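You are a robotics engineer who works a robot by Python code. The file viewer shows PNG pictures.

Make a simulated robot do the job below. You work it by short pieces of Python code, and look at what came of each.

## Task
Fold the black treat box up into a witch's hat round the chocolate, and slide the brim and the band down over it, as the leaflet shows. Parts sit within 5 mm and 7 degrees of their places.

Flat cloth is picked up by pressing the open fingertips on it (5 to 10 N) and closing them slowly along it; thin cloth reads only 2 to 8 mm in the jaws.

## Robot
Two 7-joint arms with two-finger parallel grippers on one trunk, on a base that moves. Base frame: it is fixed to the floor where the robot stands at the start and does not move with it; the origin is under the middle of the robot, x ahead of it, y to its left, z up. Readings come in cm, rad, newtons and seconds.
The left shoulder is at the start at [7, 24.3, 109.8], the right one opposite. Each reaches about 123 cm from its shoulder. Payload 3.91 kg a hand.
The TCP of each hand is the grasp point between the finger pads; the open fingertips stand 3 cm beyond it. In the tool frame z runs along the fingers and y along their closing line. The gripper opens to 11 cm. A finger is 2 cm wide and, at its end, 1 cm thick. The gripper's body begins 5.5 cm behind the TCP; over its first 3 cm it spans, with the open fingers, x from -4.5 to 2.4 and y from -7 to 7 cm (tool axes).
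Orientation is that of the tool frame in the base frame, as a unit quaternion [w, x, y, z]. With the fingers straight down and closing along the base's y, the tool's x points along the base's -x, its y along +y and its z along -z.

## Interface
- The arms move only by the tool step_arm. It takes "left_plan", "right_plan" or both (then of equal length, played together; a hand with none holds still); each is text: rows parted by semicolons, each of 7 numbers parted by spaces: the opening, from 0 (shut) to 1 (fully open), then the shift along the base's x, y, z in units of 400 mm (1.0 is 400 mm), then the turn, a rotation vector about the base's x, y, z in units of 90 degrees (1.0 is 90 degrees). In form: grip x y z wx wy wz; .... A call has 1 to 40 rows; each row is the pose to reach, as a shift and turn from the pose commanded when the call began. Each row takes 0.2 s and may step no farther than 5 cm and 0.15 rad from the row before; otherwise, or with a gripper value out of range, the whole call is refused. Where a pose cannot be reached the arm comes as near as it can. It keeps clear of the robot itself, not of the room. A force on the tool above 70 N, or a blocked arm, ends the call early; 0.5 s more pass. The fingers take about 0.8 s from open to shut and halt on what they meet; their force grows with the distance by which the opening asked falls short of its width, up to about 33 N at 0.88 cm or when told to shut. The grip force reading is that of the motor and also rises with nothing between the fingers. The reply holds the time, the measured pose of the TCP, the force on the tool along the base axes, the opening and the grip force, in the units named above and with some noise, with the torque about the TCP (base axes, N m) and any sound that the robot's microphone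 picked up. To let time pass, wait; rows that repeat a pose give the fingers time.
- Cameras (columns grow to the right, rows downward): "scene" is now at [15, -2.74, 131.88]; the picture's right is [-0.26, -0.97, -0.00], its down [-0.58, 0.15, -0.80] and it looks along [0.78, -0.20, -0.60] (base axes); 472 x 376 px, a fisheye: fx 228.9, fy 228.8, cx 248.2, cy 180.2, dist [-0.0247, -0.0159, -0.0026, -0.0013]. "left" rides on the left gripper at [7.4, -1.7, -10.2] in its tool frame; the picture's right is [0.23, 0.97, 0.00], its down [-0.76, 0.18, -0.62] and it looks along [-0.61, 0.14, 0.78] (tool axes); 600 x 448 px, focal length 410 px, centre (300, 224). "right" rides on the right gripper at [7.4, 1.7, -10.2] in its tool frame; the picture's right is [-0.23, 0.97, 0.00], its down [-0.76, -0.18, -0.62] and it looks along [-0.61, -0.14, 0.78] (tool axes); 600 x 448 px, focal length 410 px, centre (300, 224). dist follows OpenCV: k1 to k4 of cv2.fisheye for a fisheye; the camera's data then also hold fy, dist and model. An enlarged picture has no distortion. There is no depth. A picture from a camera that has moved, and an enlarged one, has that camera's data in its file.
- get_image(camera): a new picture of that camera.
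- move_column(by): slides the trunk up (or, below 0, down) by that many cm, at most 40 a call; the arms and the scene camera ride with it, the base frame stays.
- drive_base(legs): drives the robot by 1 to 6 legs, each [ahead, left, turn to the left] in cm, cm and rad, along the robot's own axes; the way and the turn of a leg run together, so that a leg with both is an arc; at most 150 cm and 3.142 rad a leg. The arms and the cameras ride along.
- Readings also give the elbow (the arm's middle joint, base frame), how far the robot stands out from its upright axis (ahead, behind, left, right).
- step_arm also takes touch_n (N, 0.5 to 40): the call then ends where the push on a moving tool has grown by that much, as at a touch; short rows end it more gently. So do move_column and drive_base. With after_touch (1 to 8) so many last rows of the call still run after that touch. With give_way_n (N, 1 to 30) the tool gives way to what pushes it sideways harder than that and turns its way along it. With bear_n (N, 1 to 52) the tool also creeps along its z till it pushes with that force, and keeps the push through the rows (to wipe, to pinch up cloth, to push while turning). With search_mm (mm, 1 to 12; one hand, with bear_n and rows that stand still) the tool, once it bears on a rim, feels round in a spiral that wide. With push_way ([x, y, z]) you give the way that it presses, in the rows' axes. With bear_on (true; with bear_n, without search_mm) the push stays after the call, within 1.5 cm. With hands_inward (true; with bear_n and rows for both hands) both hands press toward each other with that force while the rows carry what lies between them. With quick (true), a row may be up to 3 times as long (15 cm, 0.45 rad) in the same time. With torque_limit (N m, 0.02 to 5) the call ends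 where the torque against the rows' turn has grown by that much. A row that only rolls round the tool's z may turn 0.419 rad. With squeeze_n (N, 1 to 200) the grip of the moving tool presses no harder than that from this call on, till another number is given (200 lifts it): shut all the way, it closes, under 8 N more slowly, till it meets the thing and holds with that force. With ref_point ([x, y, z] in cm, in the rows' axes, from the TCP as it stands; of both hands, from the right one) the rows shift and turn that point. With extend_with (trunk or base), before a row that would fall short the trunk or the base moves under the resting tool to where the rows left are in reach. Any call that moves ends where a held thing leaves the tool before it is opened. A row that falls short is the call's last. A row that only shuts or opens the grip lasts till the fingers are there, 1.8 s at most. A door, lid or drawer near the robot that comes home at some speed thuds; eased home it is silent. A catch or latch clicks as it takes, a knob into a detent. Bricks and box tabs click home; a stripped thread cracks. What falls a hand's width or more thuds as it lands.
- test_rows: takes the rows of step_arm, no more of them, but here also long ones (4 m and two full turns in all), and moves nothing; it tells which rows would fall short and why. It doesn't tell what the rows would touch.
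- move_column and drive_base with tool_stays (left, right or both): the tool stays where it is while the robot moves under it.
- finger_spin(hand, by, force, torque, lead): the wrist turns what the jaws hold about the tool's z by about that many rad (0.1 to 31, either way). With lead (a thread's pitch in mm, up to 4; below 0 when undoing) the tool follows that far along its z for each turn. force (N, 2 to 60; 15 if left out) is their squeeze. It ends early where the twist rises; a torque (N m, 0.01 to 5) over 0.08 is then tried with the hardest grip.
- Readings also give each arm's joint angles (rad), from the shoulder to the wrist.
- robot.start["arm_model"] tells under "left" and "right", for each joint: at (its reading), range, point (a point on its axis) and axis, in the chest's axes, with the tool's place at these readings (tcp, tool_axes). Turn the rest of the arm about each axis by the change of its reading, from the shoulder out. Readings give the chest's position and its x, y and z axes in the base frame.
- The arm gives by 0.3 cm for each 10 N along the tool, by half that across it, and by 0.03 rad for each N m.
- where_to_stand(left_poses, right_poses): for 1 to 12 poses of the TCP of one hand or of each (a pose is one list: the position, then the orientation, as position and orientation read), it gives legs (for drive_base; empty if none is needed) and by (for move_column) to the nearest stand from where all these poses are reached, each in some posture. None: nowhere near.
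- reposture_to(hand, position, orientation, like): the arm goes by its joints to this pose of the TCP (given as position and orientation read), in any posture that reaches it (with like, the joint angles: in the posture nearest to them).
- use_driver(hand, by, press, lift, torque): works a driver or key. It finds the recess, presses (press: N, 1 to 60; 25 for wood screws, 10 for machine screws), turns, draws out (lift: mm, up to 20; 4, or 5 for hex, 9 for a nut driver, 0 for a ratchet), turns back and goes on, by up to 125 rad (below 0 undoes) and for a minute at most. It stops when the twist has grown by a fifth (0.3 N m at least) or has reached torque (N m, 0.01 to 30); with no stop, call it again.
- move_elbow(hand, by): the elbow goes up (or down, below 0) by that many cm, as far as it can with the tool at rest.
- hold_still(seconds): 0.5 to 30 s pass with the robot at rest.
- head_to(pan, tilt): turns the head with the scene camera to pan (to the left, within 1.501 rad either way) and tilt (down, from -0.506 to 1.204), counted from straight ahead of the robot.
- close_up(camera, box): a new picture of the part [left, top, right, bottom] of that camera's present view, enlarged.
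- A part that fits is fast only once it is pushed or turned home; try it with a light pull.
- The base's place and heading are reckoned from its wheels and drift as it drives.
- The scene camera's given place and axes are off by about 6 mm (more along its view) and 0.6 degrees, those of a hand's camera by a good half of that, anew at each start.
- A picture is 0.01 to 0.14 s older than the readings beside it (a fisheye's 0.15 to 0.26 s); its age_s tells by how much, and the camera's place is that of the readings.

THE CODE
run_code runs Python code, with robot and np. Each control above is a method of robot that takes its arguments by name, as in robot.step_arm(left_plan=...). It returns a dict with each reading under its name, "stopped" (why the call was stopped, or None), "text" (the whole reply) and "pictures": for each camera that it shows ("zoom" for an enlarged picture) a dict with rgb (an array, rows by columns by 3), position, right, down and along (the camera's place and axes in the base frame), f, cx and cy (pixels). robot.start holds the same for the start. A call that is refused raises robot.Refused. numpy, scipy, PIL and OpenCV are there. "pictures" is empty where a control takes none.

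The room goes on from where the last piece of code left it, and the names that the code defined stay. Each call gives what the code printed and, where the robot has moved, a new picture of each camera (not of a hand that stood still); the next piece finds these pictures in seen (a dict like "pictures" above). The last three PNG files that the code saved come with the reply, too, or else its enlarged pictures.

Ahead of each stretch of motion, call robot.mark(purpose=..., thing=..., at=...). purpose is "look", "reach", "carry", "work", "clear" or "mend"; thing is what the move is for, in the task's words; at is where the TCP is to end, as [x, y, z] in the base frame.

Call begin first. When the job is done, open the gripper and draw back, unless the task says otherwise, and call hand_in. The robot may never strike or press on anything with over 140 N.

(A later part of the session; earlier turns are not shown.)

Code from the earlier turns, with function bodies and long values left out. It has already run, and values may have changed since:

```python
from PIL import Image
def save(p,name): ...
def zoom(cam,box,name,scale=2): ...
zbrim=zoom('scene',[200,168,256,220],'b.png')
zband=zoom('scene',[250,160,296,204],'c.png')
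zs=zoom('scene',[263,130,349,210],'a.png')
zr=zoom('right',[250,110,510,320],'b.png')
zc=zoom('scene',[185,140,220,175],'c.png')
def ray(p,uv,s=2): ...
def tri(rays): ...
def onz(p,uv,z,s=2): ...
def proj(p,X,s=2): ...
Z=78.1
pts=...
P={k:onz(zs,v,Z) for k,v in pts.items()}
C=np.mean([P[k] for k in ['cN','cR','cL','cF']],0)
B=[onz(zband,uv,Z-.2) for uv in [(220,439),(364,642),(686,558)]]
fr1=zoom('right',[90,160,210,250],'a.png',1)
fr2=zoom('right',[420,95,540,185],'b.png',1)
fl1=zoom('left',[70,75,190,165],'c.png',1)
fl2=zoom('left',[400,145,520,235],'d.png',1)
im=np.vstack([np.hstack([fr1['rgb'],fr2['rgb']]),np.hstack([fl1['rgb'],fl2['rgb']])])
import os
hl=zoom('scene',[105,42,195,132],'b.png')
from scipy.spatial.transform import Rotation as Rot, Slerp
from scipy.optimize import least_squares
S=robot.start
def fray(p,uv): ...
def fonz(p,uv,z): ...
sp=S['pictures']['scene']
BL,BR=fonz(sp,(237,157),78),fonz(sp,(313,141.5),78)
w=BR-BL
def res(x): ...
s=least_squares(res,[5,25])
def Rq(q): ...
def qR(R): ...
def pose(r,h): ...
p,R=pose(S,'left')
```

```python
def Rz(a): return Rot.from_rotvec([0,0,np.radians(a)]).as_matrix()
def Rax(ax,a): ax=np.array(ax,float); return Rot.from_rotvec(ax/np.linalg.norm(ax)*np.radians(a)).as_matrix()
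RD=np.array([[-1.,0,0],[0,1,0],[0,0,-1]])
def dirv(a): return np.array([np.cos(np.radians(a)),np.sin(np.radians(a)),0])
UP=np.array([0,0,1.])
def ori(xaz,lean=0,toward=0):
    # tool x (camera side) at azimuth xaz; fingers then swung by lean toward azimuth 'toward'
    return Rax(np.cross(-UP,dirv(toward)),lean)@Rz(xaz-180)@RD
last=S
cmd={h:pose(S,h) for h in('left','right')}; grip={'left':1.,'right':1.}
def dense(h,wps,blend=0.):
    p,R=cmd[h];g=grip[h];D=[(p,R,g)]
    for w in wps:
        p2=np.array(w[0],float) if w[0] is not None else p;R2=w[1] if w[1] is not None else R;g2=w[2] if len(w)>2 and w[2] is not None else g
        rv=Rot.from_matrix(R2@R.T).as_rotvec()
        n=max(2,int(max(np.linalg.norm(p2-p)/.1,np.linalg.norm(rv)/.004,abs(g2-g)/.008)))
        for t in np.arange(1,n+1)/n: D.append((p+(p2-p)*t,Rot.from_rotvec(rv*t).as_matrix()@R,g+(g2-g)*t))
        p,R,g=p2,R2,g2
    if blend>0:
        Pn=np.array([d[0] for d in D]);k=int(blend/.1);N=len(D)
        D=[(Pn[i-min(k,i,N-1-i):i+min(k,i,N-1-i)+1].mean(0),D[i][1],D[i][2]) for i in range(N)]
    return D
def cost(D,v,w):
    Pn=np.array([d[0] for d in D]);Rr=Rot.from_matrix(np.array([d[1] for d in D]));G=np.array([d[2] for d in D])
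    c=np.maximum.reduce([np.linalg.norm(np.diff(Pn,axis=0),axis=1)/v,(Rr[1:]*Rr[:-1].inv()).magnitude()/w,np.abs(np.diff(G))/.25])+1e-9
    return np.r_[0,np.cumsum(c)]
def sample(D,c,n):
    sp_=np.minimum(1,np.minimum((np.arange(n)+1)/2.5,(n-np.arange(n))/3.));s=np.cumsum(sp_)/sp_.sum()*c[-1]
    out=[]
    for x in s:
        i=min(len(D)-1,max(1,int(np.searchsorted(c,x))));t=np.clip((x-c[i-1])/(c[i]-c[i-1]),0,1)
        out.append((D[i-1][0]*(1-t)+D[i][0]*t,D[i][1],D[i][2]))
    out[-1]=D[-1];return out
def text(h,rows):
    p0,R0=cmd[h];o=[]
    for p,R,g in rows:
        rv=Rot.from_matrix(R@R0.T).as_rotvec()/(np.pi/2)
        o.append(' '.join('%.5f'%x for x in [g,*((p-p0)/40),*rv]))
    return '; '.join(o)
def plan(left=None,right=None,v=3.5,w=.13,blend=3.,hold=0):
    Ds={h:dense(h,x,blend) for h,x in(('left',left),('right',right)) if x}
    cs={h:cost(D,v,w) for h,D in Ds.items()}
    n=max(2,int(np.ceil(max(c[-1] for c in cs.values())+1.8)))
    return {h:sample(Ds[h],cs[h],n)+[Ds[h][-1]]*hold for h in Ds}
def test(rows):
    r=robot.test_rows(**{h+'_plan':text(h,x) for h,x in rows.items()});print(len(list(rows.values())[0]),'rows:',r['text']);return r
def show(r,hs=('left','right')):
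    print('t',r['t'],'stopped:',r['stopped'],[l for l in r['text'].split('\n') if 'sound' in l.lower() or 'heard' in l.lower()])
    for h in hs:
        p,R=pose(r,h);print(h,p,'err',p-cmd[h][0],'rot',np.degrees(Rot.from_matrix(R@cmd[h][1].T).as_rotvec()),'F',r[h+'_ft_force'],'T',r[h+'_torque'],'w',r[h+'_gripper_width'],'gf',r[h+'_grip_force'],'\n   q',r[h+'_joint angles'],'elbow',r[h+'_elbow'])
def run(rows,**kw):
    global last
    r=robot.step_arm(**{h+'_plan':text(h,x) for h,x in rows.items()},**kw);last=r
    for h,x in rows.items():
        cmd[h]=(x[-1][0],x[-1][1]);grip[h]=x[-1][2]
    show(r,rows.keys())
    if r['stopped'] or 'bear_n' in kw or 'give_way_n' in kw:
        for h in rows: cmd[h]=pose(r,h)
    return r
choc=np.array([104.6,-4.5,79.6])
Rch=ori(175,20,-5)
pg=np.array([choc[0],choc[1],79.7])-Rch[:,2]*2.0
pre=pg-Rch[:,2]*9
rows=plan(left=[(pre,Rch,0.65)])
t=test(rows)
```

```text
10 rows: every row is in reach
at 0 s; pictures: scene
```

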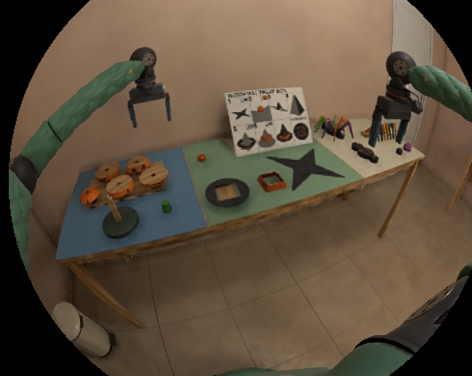

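```python
zl0=robot.get_image(camera='left')['pictures']['left']
robot.mark(purpose='reach',thing='chocolate',at=list(pg))
r1=run(rows);print(r1['text'])
zl1=zoom('left',[150,0,450,224],'a.png')
zs1=zoom('scene',[170,100,240,170],'b.png')
```

```text
t 3.1 stopped: None []
left [100.6   -4.21  90.16] err [-0.25 -0.04  0.12] rot [-0.05 -0.05 -0.01] F [-0.9, 0.2, -0.6] T [0.01, -0.01, -0.04] w 7.28 gf 0.1 
   q [1.503, 0.258, -1.475, 1.187, -1.927, 1.379, -2.286] elbow [60.13, 34.61, 106.5]
t: 3.1
left_position: [100.6, -4.21, 90.16]
left_orientation: [0.174, 0.043, 0.984, -0.008]
left_ft_force: [-0.9, 0.2, -0.6]
left_torque: [0.01, -0.01, -0.04]
left_gripper_width: 7.28
left_grip_force: 0.1
left_joint angles: [1.503, 0.258, -1.475, 1.187, -1.927, 1.379, -2.286]
left_elbow: [60.13, 34.61, 106.5]
right_position: [52.64, -52.02, 110.52]
right_orientation: [-0.001, -0.001, 1.0, 0.001]
right_ft_force: [0.3, -0.6, -0.2]
right_torque: [0.0, 0.01, 0.0]
right_gripper_width: 10.98
right_grip_force: 0.1
right_joint angles: [0.164, 1.852, 0.094, 2.154, -1.199, 1.627, -2.56]
right_elbow: [7.93, -76.16, 125.79]
left joints allow a turn about the tool's z of: [0.698, -5.76]
trunk travel left (down, up): [-54.3, 39.7]
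robot x, y, heading: [-0.38, -0.19, 0.004]
stands out: [103.0, 27.0, 42.9, 86.1]
chest position: [0.94, -0.47, 110.09]
chest axes: [[1.0, 0.0, -0.0087], [0.0001, 1.0, 0.0039], [0.0087, -0.0039, 1.0]]
head pan, tilt: [-0.258, 0.632]
a.png 2.00 times; it has an f, cx and cy of its own (448, 600, 3)
b.png 6.06 times; it has an f, cx and cy of its own (472, 472, 3)
at 3 s; pictures: scene, left, a.png, b.png
```

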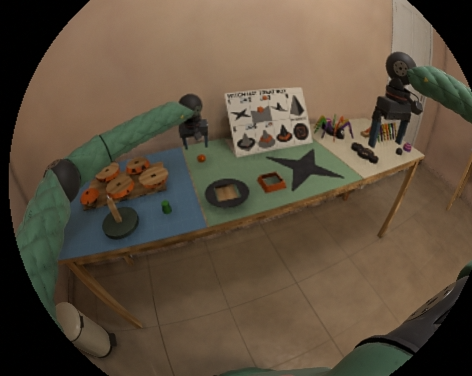

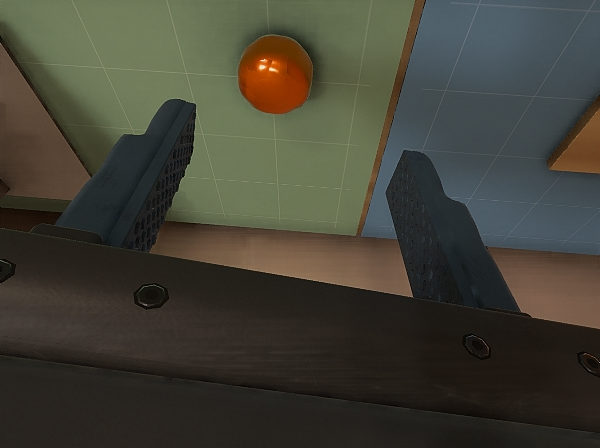

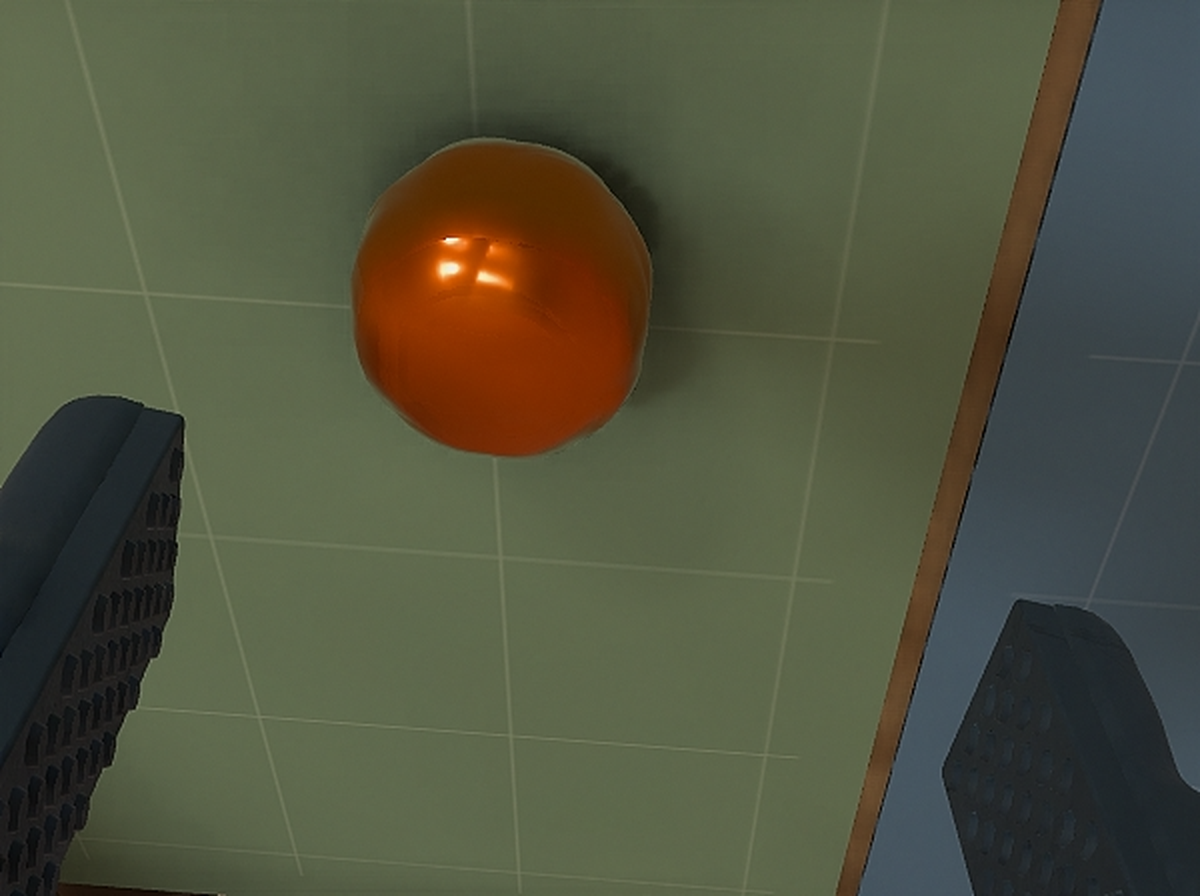

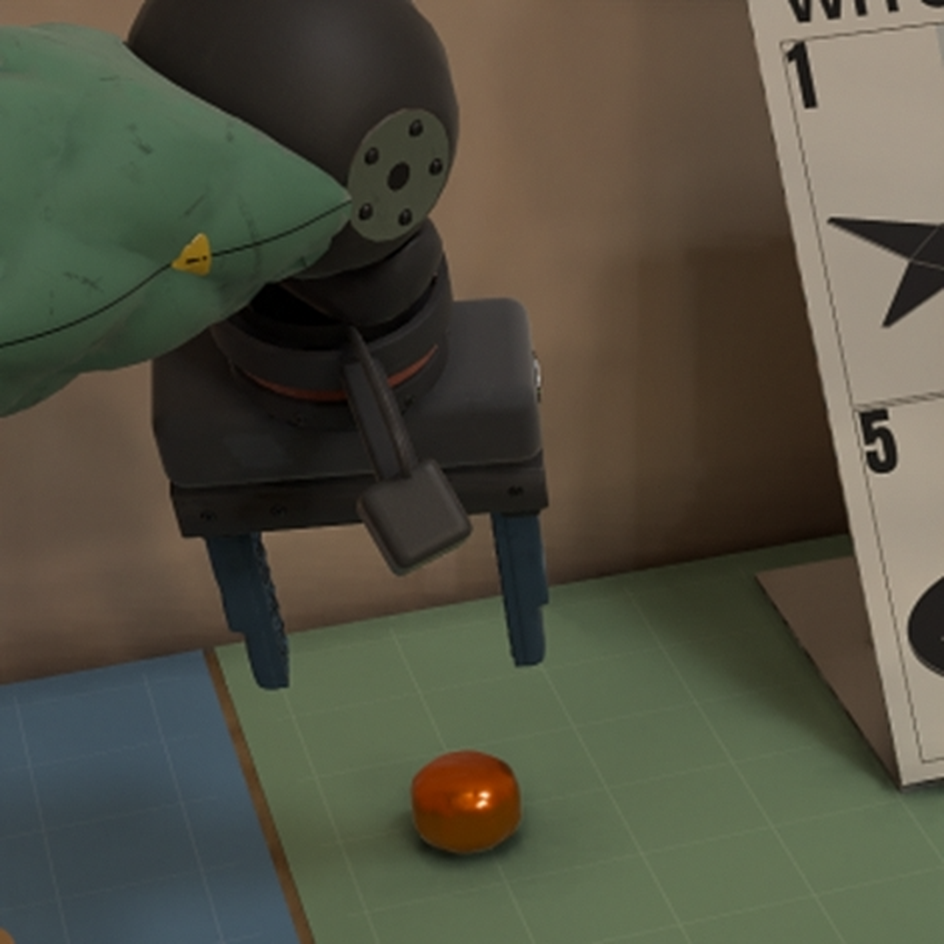

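```python
from scipy.ndimage import map_coordinates, gaussian_filter1d
cal={c:np.zeros(6) for c in('scene','left','right')}
def cc(p,cam,x=None):
    x=cal[cam] if x is None else x
    Rc=np.array([p['right'],p['down'],p['along']]).T
    R2=Rc@Rot.from_rotvec(x[3:6]).as_matrix()
    q=dict(p);q.update(position=p['position']+Rc@x[:3],right=R2[:,0],down=R2[:,1],along=R2[:,2]);return q
def projn(p,X):
    d=np.asarray(X,float)-p['position'];z=d@p['along']
    return np.stack([p['cx']+p['f']*(d@p['right'])/z,p['cy']+p['f']*(d@p['down'])/z],-1)
def gp(m,i,j): return np.array(m[:3])+5*np.multiply.outer(i,dirv(m[3]))+5*np.multiply.outer(j,dirv(m[3]+90))
def findgrid(p,m,rad=1.5):
    im=p['rgb'].astype(float);out=[];t=np.arange(-rad,rad+.001,.03)
    for i in range(-12,13):
      for j in range(-16,17):
        X0=gp(m,i,j)
        if (X0-p['position'])@p['along']<3: continue
        X=X0+t[:,None,None]*dirv(m[3])+t[None,:,None]*dirv(m[3]+90);uv=projn(p,X)
        ins=(uv[...,0]>1)&(uv[...,1]>1)&(uv[...,0]<im.shape[1]-2)&(uv[...,1]<im.shape[0]-2)
        if ins.mean()<.999: continue
        ch=[map_coordinates(im[...,k],[uv[...,1],uv[...,0]],order=1) for k in range(3)]
        gr=(ch[1]>ch[0]*1.04)&(ch[1]>ch[2]*1.15)
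        if gr.mean()<.995: continue
        L=sum(ch)/3;off=[]
        for ax in(1,0):
            pr=L.mean(ax);pr=gaussian_filter1d(pr,1.2)-gaussian_filter1d(pr,6,mode='nearest');k=pr.argmax()
            rest=np.r_[pr[:max(0,k-12)],pr[k+12:]]
            if k<4 or k>len(t)-5 or pr[k]<max(.8,2.5*rest.max()): break
            off.append(t[k]+.03*.5*(pr[k-1]-pr[k+1])/(pr[k-1]-2*pr[k]+pr[k+1]))
        if len(off)==2: out.append((i,j,*projn(p,X0+off[0]*dirv(m[3])+off[1]*dirv(m[3]+90))))
    return np.array(out)
g0=onz(zr,(518,390),78.)
mats=[np.array([g0[0],g0[1],78.,6.6])]
GO=[];FO=[]
def addgrid(p,cam,st,key):
    g=findgrid(cc(p,cam),mats[st]);print(cam,key,len(g))
    if len(g): GO.append((p,cam,st,key,g))
def addfing(p,cam,r,h,key,obs,s,sig=1.):
    P_,R_=pose(r,h);w=r[h+'_gripper_width']/2
    for (sx,sy),uv in obs: FO.append((p,cam,key,P_,R_,sx,sy,w,(np.array(uv)+.5)/s-.5,sig,cam==h))
for p in(zs,zc,zbrim,zband): addgrid(p,'scene',0,'s0')
addgrid(zs1,'scene',0,'s1');addgrid(zr,'right',0,'r0');addgrid(S['pictures']['right'],'right',0,'r0');addgrid(zl0,'left',0,'l0');addgrid(zl1,'left',0,'l1');addgrid(seen['left'],'left',0,'l1')
addfing(fr1,'right',S,'right','r0',[((1,-1),(294,72)),((-1,-1),(401,273))],1,2)
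addfing(fr2,'right',S,'right','r0',[((1,1),(168,77)),((-1,1),(169,325))],1,2)
addfing(fl1,'left',S,'left','l0',[((1,-1),(351,82)),((-1,-1),(354,336))],1,2)
addfing(fl2,'left',S,'left','l0',[((1,1),(260,73)),((-1,1),(148,285))],1,2)
addfing(zl1,'left',r1,'left','l1',[((1,-1),(186,415)),((1,1),(1016,598)),((-1,1),(941,773))],2,1)
addfing(hl,'scene',S,'left','s0',[((1,1),(510,883)),((1,-1),(753,859))],2,1)
addfing(zs1,'scene',r1,'left','s1',[((1,1),(289,688)),((1,-1),(516,667))],2,1)
def bundle(verbose=True):
    keys=sorted({g[3] for g in GO}|{f[2] for f in FO});cams=list(cal);nm=len(mats)
    def unpack(x):
        c={k:x[6*i:6*i+6] for i,k in enumerate(cams)};m=x[18:18+4*nm].reshape(nm,4);e=x[18+4*nm:21+4*nm]
        n={k:x[21+4*nm+6*i:27+4*nm+6*i] for i,k in enumerate(keys)};return c,m,e,n
    def res(x,sep=False):
        c,m,e,n=unpack(x);A=[];B=[];Pr=[]
        for p,cam,st,key,g in GO: A.append(((projn(cc(p,cam,c[cam]+n[key]),gp(m[st],g[:,0],g[:,1]))-g[:,2:])/.7).ravel())
        for p,cam,key,P_,R_,sx,sy,w,uv,sig,own in FO: B.append((projn(cc(p,cam,c[cam]+(0 if own else n[key])),P_+R_@[sx*(1+e[0]),sy*(w+e[1]),3+e[2]])-uv)/sig/1.5)
        for k in cams: Pr+=[c[k][:3]/(.8 if k=='scene' else .4),c[k][3:]/(.01 if k=='scene' else .006)]
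        for k in keys: Pr+=[n[k][:3]/.06,n[k][3:]/.0015]
        Pr+=[e/[.05,.05,.03],(m[1:,2]-m[0,2])/.03]
        return (A,B) if sep else np.concatenate(A+B+Pr)
    x0=np.r_[np.concatenate([cal[k] for k in cams]),np.ravel(mats),np.zeros(3+6*len(keys))]
    s=least_squares(res,x0,x_scale='jac');c,m,e,n=unpack(s.x)
    for k in cams: cal[k]=c[k].copy();print(k,c[k][:3],np.degrees(c[k][3:]))
    for i in range(nm): mats[i]=m[i].copy()
    A,B=res(s.x,True);print('mats',mats,'e',e,'grid rms',[round(float(np.std(a)*.7),2) for a in A]);print('fing',np.round(B,1).tolist())
    if verbose:
        for k in keys: print(k,n[k][:3],np.degrees(n[k][3:]))
    return n
nz=bundle()
print(tri([ray(cc(zl1,'left'),(501,298)),ray(cc(zc,'scene'),(469,489))]))
for p,c_,uv in((zl1,'left',(501,298)),(zc,'scene',(469,489))):
    X=onz(cc(p,c_),uv,mats[0][2]+1.65);print(X)
X=onz(cc(zl1,'left'),(501,298),mats[0][2]+1.65);print('dia',300/2/zl1['f']*((X-zl1['position'])@zl1['along']))
```

```text
scene s0 14
scene s0 18
scene s0 10
scene s0 13
scene s1 11
right r0 9
right r0 11
left l0 9
left l1 5
left l1 6
scene [-0.11 -0.54  0.65] [-0.19  0.43  0.57]
left [-0.02  0.35  0.07] [-0.2  -0.08 -0.32]
right [ 0.06 -0.2  -0.28] [ 0.22 -0.23 -0.18]
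mats [array([ 76.12, -49.62,  77.97,   6.46])] e [-0.03  0.09 -0.  ] grid rms [0.25, 0.41, 2.32, 0.5, 0.25, 0.12, 0.15, 0.17, 0.23, 0.25]
fing [[-0.4, 0.1], [-0.3, -0.5], [0.4, 0.5], [0.2, -0.3], [2.9, 1.9], [2.3, 2.4], [2.3, 3.3], [2.6, 1.4], [-5.4, -3.9], [-3.3, -3.4], [-3.5, -3.7], [-1.4, 0.4], [-0.1, 0.2], [1.1, -0.2], [1.0, -0.2]]
l0 [-0.02 -0.01 -0.03] [ 0.01 -0.07  0.02]
l1 [-0.02 -0.   -0.04] [ 0.   -0.06  0.01]
r0 [0.02 0.   0.05] [-0.    0.01 -0.03]
s0 [-0.02 -0.01  0.02] [-0.    0.    0.01]
s1 [ 0.02  0.01 -0.01] [0. 0. 0.]
(array([104.93,  -5.68,  79.41]), [0.02, 0.02])
[104.76  -5.65  79.62]
[104.57  -5.68  79.62]
dia 3.9475429757513134
at 3 s; pictures: none, as the robot has not moved
```

```python
for k,g in enumerate(GO):
    p,cam,st,key,a=g;e=np.linalg.norm(projn(cc(p,cam,cal[cam]+nz[key]),gp(mats[st],a[:,0],a[:,1]))-a[:,2:],axis=1);GO[k]=(p,cam,st,key,a[e<2.5])
choc=np.array([104.8,-5.67,79.6])
pg=choc+[0.1,0,0]-Rch[:,2]*2.0
r=run(plan(left=[(pg-Rch[:,2]*4.5,Rch),(pg,Rch)],v=2.2,blend=2))
r2=run({'left':[(pg,Rch,0.)]},squeeze_n=8)
zl2=zoom('left',[150,60,450,284],'a.png')
zs2=zoom('scene',[178,130,226,178],'b.png')
```

```text
t 4.9 stopped: None []
left [104.01  -5.4   81.59] err [-0.21  0.21  0.11] rot [0.05 0.06 0.12] F [-0.2, 0.2, -0.7] T [0.01, 0.05, 0.03] w 7.28 gf 0.1 
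   q [1.433, 0.175, -1.51, 1.012, -1.955, 1.271, -2.351] elbow [60.54, 29.93, 102.84]
t 7.9 stopped: None []
left [103.99  -5.41  81.63] err [-0.23  0.2   0.15] rot [-0.05 -0.05 -0.01] F [-0.8, -0.5, -0.8] T [0.02, -0.04, 0.02] w 3.76 gf 5.5 
   q [1.435, 0.175, -1.51, 1.012, -1.955, 1.271, -2.349] elbow [60.55, 29.8, 102.9]
a.png 2.00 times; it has an f, cx and cy of its own (448, 600, 3)
b.png 7.69 times; it has an f, cx and cy of its own (472, 472, 3)
at 8 s; pictures: scene, left, a.png, b.png
```

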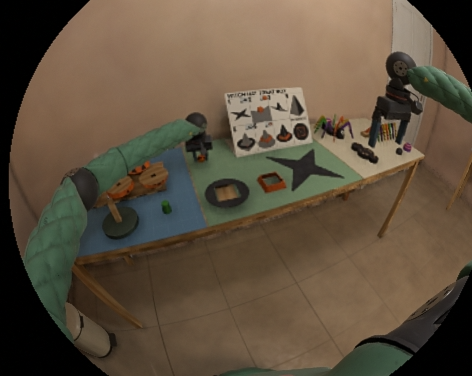

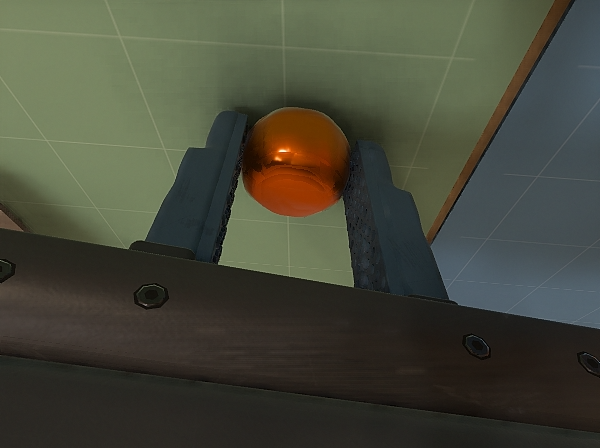

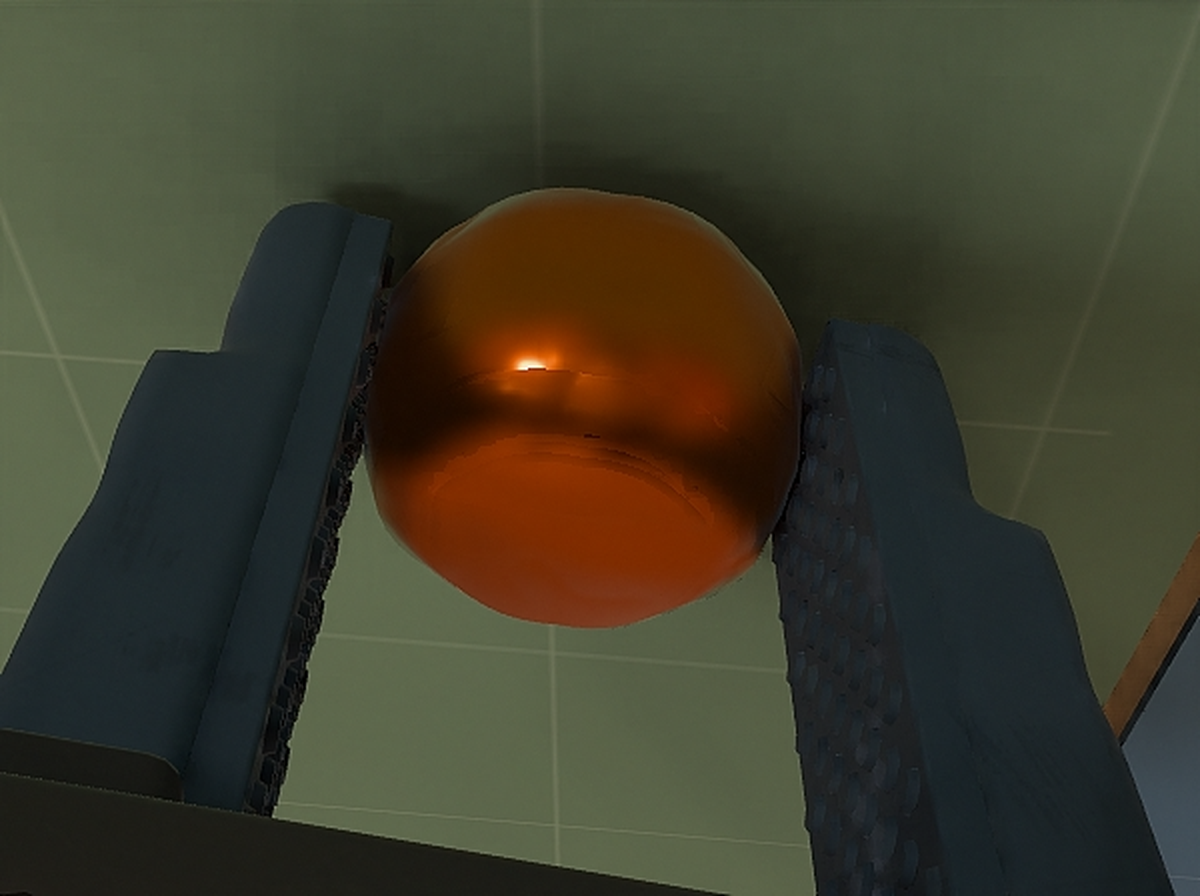

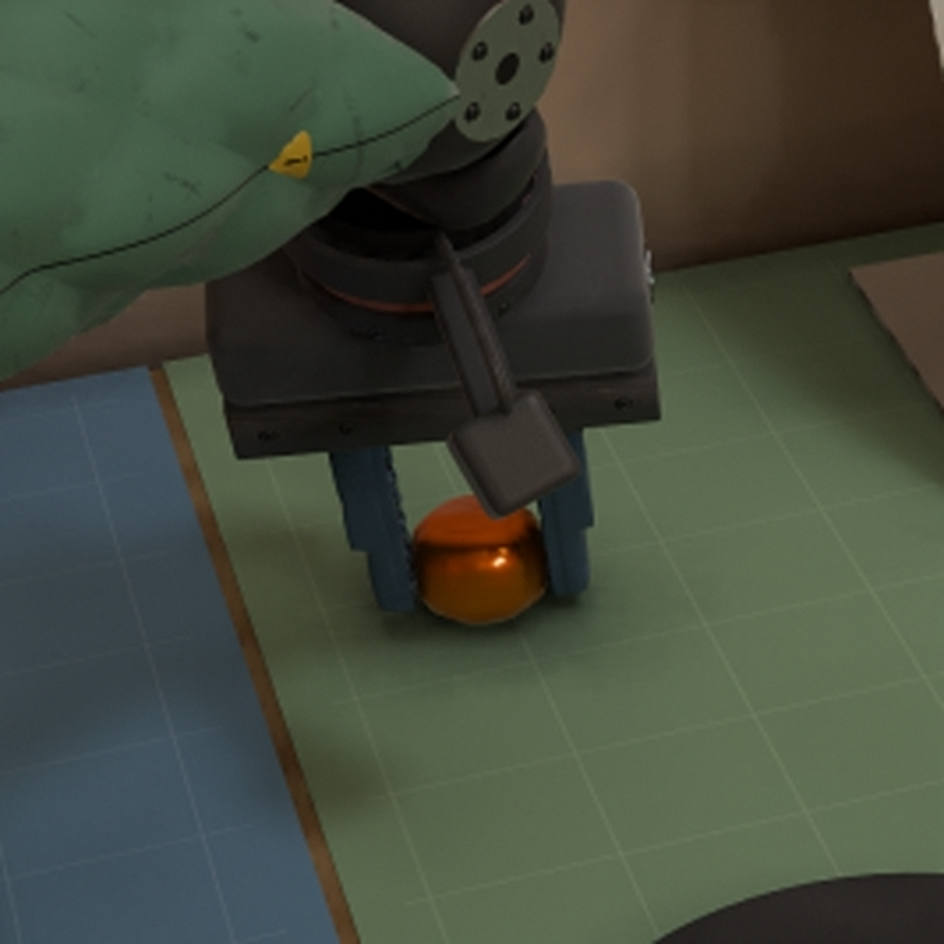

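```python
addgrid(seen['left'],'left',0,'l2');addgrid(zs2,'scene',0,'s2')
pch,Rm=pose(r2,'left')
cpos=tri([ray(cc(zl2,'left'),(584,408)),ray(cc(zs2,'scene'),(481,560))]);print(cpos, onz(cc(zl2,'left'),(584,408),79.5))
choc_t=Rm.T@(onz(cc(zl2,'left'),(584,408),79.5)-pch);print(choc_t)
Rc2=ori(139,20,-41)
rows=plan(left=[(pg+[-1.5,0,7],Rch),((71,-7.5,92),Rc2)],blend=5)
t=test(rows)
if 'every row' in t['text']:
    robot.mark(purpose='carry',thing='chocolate',at=[87.6,-47.9,81.9])
    run(rows)
    r3=robot.drive_base(legs=[[14,-38,0]]);print(r3['text'])
    for h in cmd: cmd[h]=pose(r3,h)
```

```text
left l2 2
scene s2 13
(array([104.88,  -5.64,  79.38]), [0.01, 0.01]) [104.74  -5.65  79.5 ]
[ 0.01 -0.18  2.27]
13 rows: every row is in reach
t 11.1 stopped: None []
left [70.76 -7.3  92.17] err [-0.24  0.2   0.17] rot [-0.09 -0.14  0.08] F [0.9, 0.0, -0.8] T [-0.01, -0.01, -0.02] w 3.76 gf 5.8 
   q [1.501, 0.49, -1.473, 1.967, -1.854, 1.396, -2.374] elbow [56.33, 46.48, 106.87]
t: 14.1
left_position: [84.41, -44.55, 92.24]
left_orientation: [0.165, 0.342, 0.923, -0.061]
left_ft_force: [-0.4, 0.1, -1.0]
left_torque: [0.04, 0.0, 0.03]
left_gripper_width: 3.76
left_grip_force: 5.5
left_joint angles: [1.501, 0.492, -1.473, 1.969, -1.854, 1.396, -2.372]
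left_elbow: [69.72, 8.99, 106.38]
right_position: [66.33, -89.57, 110.59]
right_orientation: [0.001, -0.002, 1.0, 0.0]
right_ft_force: [0.0, 0.1, 0.3]
right_torque: [0.0, -0.01, 0.01]
right_gripper_width: 10.98
right_grip_force: 0.2
right_joint angles: [0.157, 1.859, 0.103, 2.15, -1.194, 1.625, -2.562]
right_elbow: [22.03, -113.49, 125.86]
trunk travel left (down, up): [-54.2, 39.8]
robot x, y, heading: [13.77, -37.74, 0.001]
stands out: [74.6, 27.0, 54.0, 85.8]
chest position: [14.48, -37.86, 109.57]
chest axes: [[1.0, 0.0024, -0.0071], [-0.0023, 1.0, 0.0024], [0.0071, -0.0024, 1.0]]
head pan, tilt: [-0.258, 0.632]
at 14 s; pictures: scene, right, left
```

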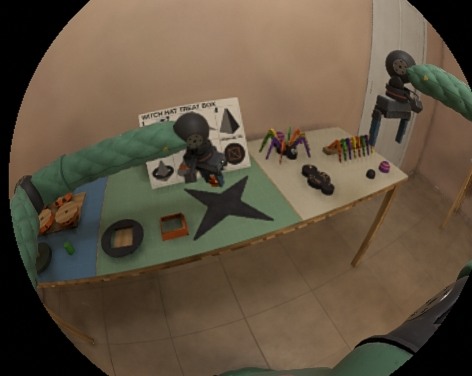

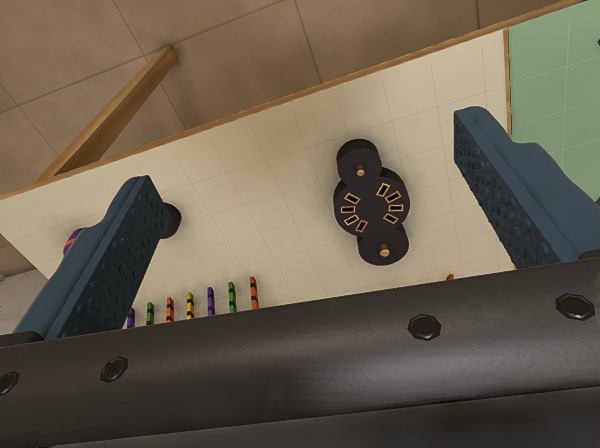

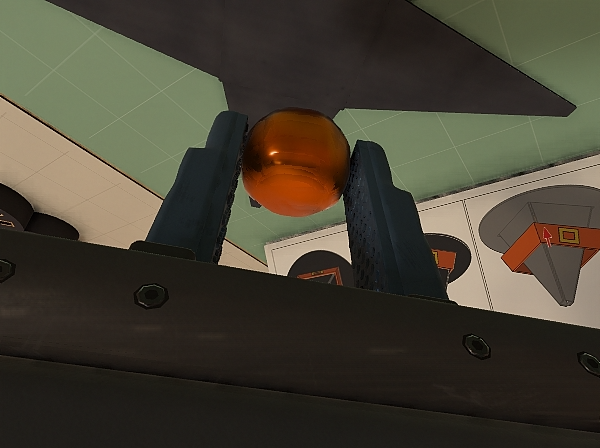

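```python
mats.append(mats[0].copy())
zs3=zoom('scene',[180,155,278,250],'a.png')
zl3=zoom('left',[190,0,590,300],'b.png')
zs3b=zoom('scene',[96,185,196,275],'c.png')
addgrid(zs3,'scene',1,'s3');addgrid(zs3b,'scene',1,'s3');addgrid(seen['left'],'left',1,'l3');addgrid(seen['right'],'right',1,'r3')
nz=bundle()
```

```text
a.png 4.53 times; it has an f, cx and cy of its own (472, 472, 3)
b.png 1.49 times; it has an f, cx and cy of its own (448, 600, 3)
c.png 3.20 times; it has an f, cx and cy of its own (472, 472, 3)
scene s3 11
scene s3 32
left l3 4
right r3 2
scene [ 0.14 -0.25  0.67] [-0.04  0.32  0.58]
left [-0.01  0.39 -0.01] [-0.13 -0.14 -0.3 ]
right [ 0.08 -0.19 -0.34] [ 0.19 -0.28 -0.21]
mats [array([ 76.14, -49.67,  77.99,   6.51]), array([ 75.92, -49.33,  78.  ,   6.6 ])] e [-0.03  0.12 -0.01] grid rms [0.07, 0.24, 0.27, 0.23, 0.22, 0.19, 0.17, 0.1, 0.19, 0.19, 0.3, 0.27, 0.14, 0.21, 0.29, 0.02]
fing [[-0.5, 0.0], [-0.4, -0.5], [0.5, 0.5], [0.3, -0.2], [3.1, 2.0], [2.6, 2.5], [2.0, 3.1], [2.4, 1.2], [-5.6, -3.8], [-3.3, -3.5], [-3.3, -3.8], [-1.7, -0.1], [-0.2, -0.2], [0.5, -0.3], [0.8, -0.3]]
l0 [-0.01  0.   -0.01] [-0.01 -0.04  0.01]
l1 [-0.03  0.   -0.02] [-0.01 -0.05 -0.02]
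l2 [ 0.01  0.03 -0.04] [-0.01 -0.03  0.02]
l3 [ 0.02 -0.01 -0.05] [0.02 0.   0.04]
r0 [0.01 0.01 0.07] [-0.01  0.   -0.05]
r3 [-0.  0.  0.] [-0. -0.  0.]
s0 [-0.01 -0.01 -0.02] [ 0.02 -0.01 -0.04]
s1 [ 0.01 -0.   -0.01] [ 0.   -0.   -0.01]
s2 [-0.02 -0.   -0.02] [ 0.02 -0.01  0.03]
s3 [0.03 0.01 0.05] [-0.04  0.03  0.03]
at 14 s; pictures: a.png, b.png, c.png
```

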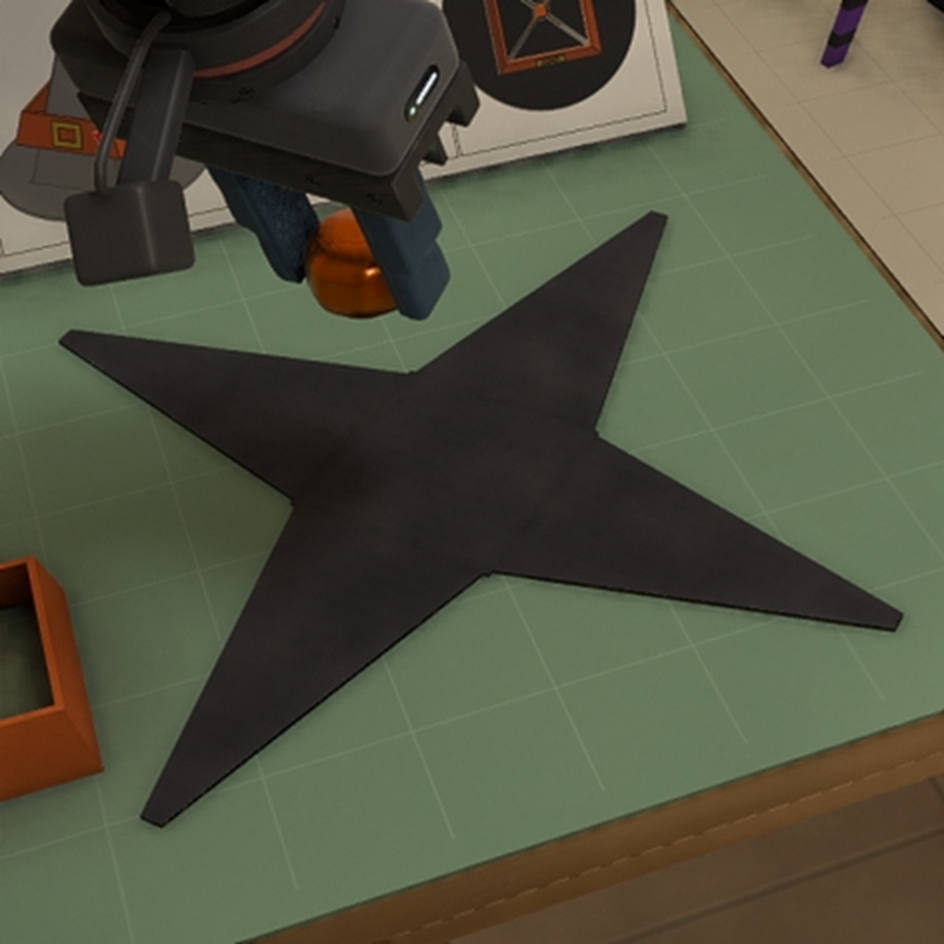

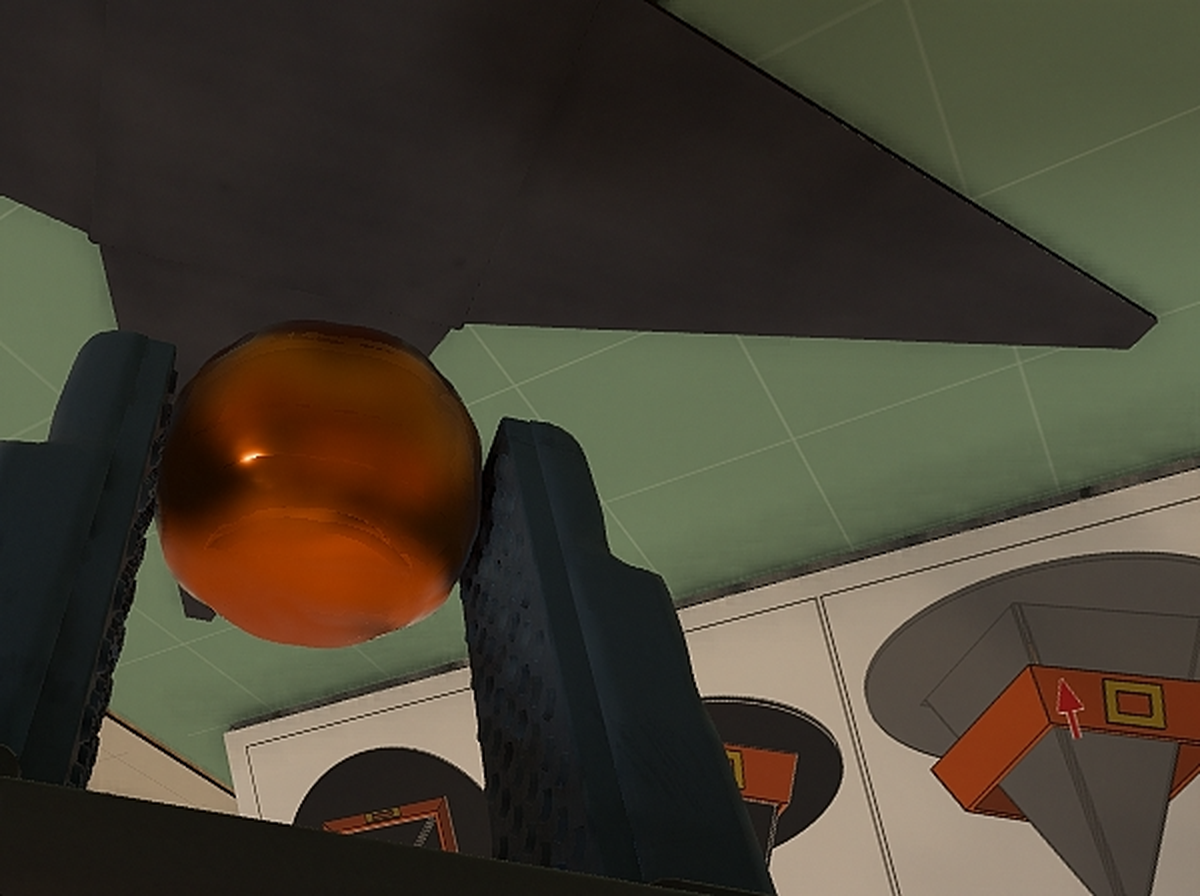

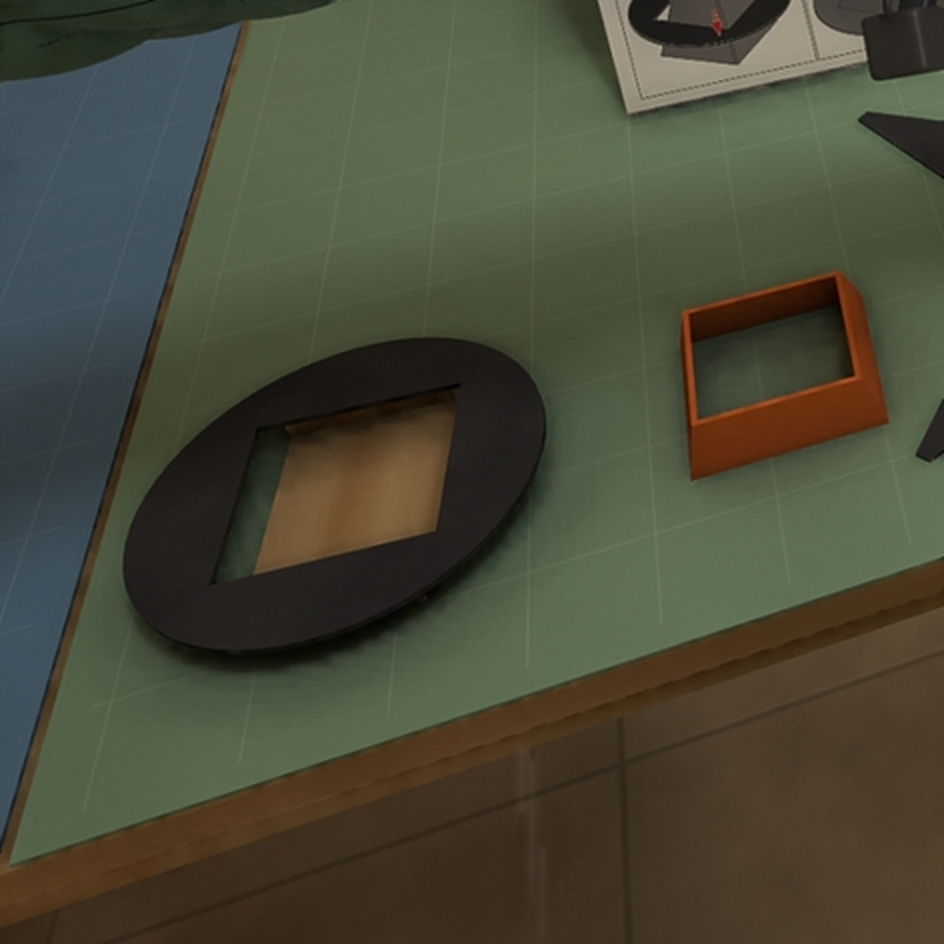

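```python
ZT=78.0
q=cc(zs3,'scene',cal['scene']+nz['s3'])
pts={'FL':[(60,340),(72,329)],'FR':[(653,210),(668,215)],'NR':[(904,614),(895,629)],'NL':[(161,825),(141,816)]}
T={k:[onz(q,uv,ZT+.15) for uv in v] for k,v in pts.items()}
C=np.mean([np.mean(v,0) for v in T.values()],0);print(C)
for k,v in T.items():
    d=np.mean(v,0)-C;print(k,np.mean(v,0),np.linalg.norm(d),np.degrees(np.arctan2(d[1],d[0])),np.linalg.norm(v[0]-v[1]))
cn=[onz(q,uv,ZT+.15) for uv in[(412,371),(599,432),(488,575),(291,503)]];print(np.mean(cn,0),[np.linalg.norm(cn[i]-cn[i-1]) for i in range(4)],cn)
ql=cc(zl3,'left')
print([onz(ql,uv,ZT+.15) for uv in[(1157,321),(1128,349),(461,329),(91,241),(185,617),(211,620)]])
# brim and band from the two stands
dm=mats[1]-mats[0]
def to1(p):
    R=Rz(dm[3]);q=dict(p);q['position']=R@(p['position']-mats[0][:3])+mats[1][:3]
    for k in('right','down','along'): q[k]=R@p[k]
    return q
qa=to1(cc(zbrim,'scene',cal['scene']+nz['s0']));qb=cc(zs3b,'scene',cal['scene']+nz['s3'])
H=[tri([ray(qa,a),ray(qb,b)]) for a,b in[((261,354),(257,428)),((331,577),(212,584)),((692,499),(437,531)),((599,289),(461,383))]]
print(H);H=np.array([h[0] for h in H]);print('brim',H.mean(0),[np.linalg.norm(H[i]-H[i-1]) for i in range(4)],[np.degrees(np.arctan2(*(H[i]-H[i-1])[1::-1])) for i in range(4)])
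print([np.linalg.norm(onz(qb,uv,H[:,2].mean())-H.mean(0)) for uv in[(440,337),(546,425),(123,560),(230,650)]])
qa=to1(cc(zband,'scene',cal['scene']+nz['s0']))
B=[tri([ray(qa,a),ray(qb,b)]) for a,b in[((258,367),(683,310)),((383,533),(692,425)),((657,463),(861,380)),((518,306),(839,271)),((364,642),(692,480)),((686,558),(889,422))]]
print(B);B=np.array([h[0] for h in B]);print('band',B[:4].mean(0),[np.linalg.norm(B[i]-B[(i-1)%4]) for i in range(4)],[np.degrees(np.arctan2(*(B[i]-B[(i-1)%4])[1::-1])) for i in range(4)],np.linalg.norm(B[4]-B[5]))
z=zoom('left',[500,60,600,135],'a.png')
im=np.clip(z['rgb'].astype(float)*2,0,255).astype(np.uint8);Image.fromarray(im).resize((1200,896),Image.LANCZOS).save('a.png');ztip=z
```

```text
[ 87.54 -47.88  78.15]
FL [ 99.59 -34.25  78.15] 18.188305250058693 48.53357681583007 0.7850602609327664
FR [101.25 -59.95  78.15] 18.258536822021533 -41.36076025203709 0.7661989122692854
NR [ 75.48 -61.51  78.15] 18.201535814630066 -131.52720314656509 0.795884777320302
NL [ 73.86 -35.82  78.15] 18.239208863835106 138.59782197956156 0.7828885593627268
[ 87.49 -47.85  78.15] [np.float64(8.45919572999209), np.float64(8.430311233000992), np.float64(8.493816396907413), np.float64(8.432267476238058)] [array([ 93.44, -47.51,  78.15]), array([ 87.87, -53.83,  78.15]), array([ 81.52, -48.19,  78.15]), array([ 87.13, -41.89,  78.15])]
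[array([ 99.25, -33.97,  78.15]), array([ 99.89, -34.5 ,  78.15]), array([ 93.5 , -47.52,  78.15]), array([ 87.96, -53.84,  78.15]), array([101.01, -60.24,  78.15]), array([101.46, -59.54,  78.15])]
[(array([81.92, -7.66, 79.94]), [0.0, 0.0]), (array([73.87, -8.  , 79.76]), [0.01, 0.01]), (array([ 74.14, -16.26,  79.83]), [0.04, 0.04]), (array([ 82.27, -15.94,  79.93]), [0.01, 0.01])]
brim [ 78.05 -11.96  79.87] [np.float64(8.293024197723446), np.float64(8.067662949390312), np.float64(8.272943323429402), np.float64(8.136322331260423)] [np.float64(92.36803622908012), np.float64(-177.60287115782594), np.float64(-88.11602255825544), np.float64(2.251682013825281)]
[np.float64(8.00649410630611), np.float64(8.025705663713333), np.float64(8.012459301960755), np.float64(8.01890608854444)]
[(array([ 83.53, -25.69,  80.6 ]), [0.05, 0.05]), (array([ 76.21, -26.45,  80.67]), [0.03, 0.03]), (array([ 76.85, -33.65,  80.72]), [0.03, 0.03]), (array([ 84.21, -32.89,  80.62]), [0.02, 0.02]), (array([ 75.47, -25.85,  78.04]), [0.0, 0.0]), (array([ 76.37, -34.44,  78.07]), [0.02, 0.02])]
band [ 80.2  -29.67  80.65] [np.float64(7.234816748870705), np.float64(7.362555734414637), np.float64(7.22746736659242), np.float64(7.3970541761404265)] [np.float64(95.41374826635783), np.float64(-174.09005019084165), np.float64(-84.85799732110598), np.float64(5.849080235052881)] 8.63293223175351
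a.png 5.97 times; it has an f, cx and cy of its own (448, 600, 3)
at 14 s; pictures: a.png
```

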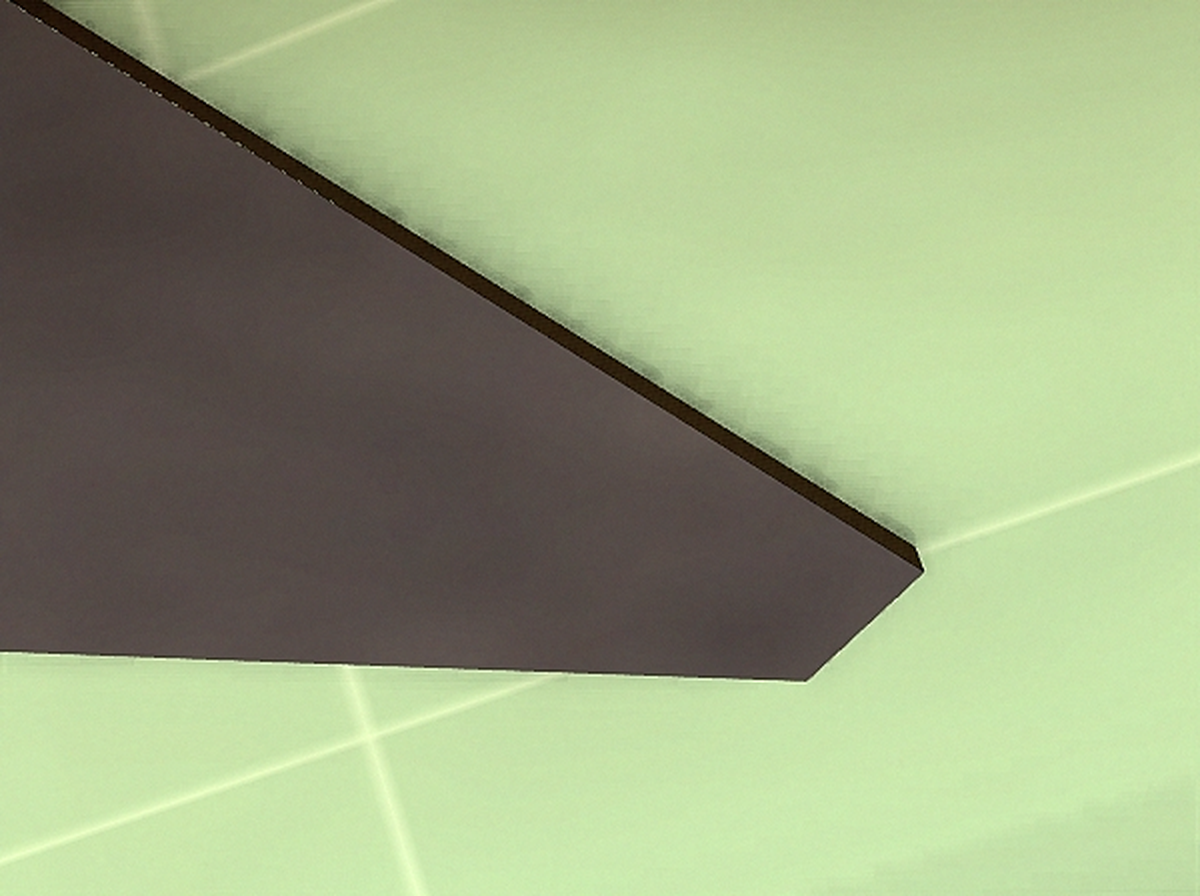

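```python
C=np.array([87.55,-47.88,78.0]);YAW=48.55
AZ={'FL':YAW,'NL':YAW+90,'NR':YAW-180,'FR':YAW-90}
p3,R3=pose(r3,'left');o,d=ray(ql,(320,483));o=R3.T@(o-p3);d=R3.T@d;print('choc in tool',o+d*(2.27-o[2])/d[2])
ct=np.array([0.0,-0.08,2.27])
pp=np.array([C[0],C[1],79.5+.2])-Rc2@ct
print(pp)
robot.mark(purpose='carry',thing='chocolate',at=list(pp))
r4=run(plan(left=[(pp+[0,0,3.5],Rc2),(pp,Rc2)],v=2,blend=2.5,hold=2))
zs4=zoom('scene',[200,172,256,226],'a.png')
zl4=zoom('left',[100,0,500,298],'b.png')
```

```text
choc in tool [-0.12 -0.18  2.27]
[ 87.02 -47.31  81.83]
t 16.2 stopped: None []
left [ 87.12 -47.38  81.77] err [ 0.1  -0.07 -0.06] rot [ 0.07 -0.08 -0.01] F [1.5, 0.3, 2.0] T [-0.03, -0.03, 0.02] w 3.76 gf 6.2 
   q [1.401, 0.433, -1.552, 1.861, -1.974, 1.299, -2.403] elbow [70.59, 5.85, 101.36]
a.png 7.69 times; it has an f, cx and cy of its own (472, 472, 3)
b.png 1.50 times; it has an f, cx and cy of its own (448, 600, 3)
at 16 s; pictures: scene, left, a.png, b.png
```

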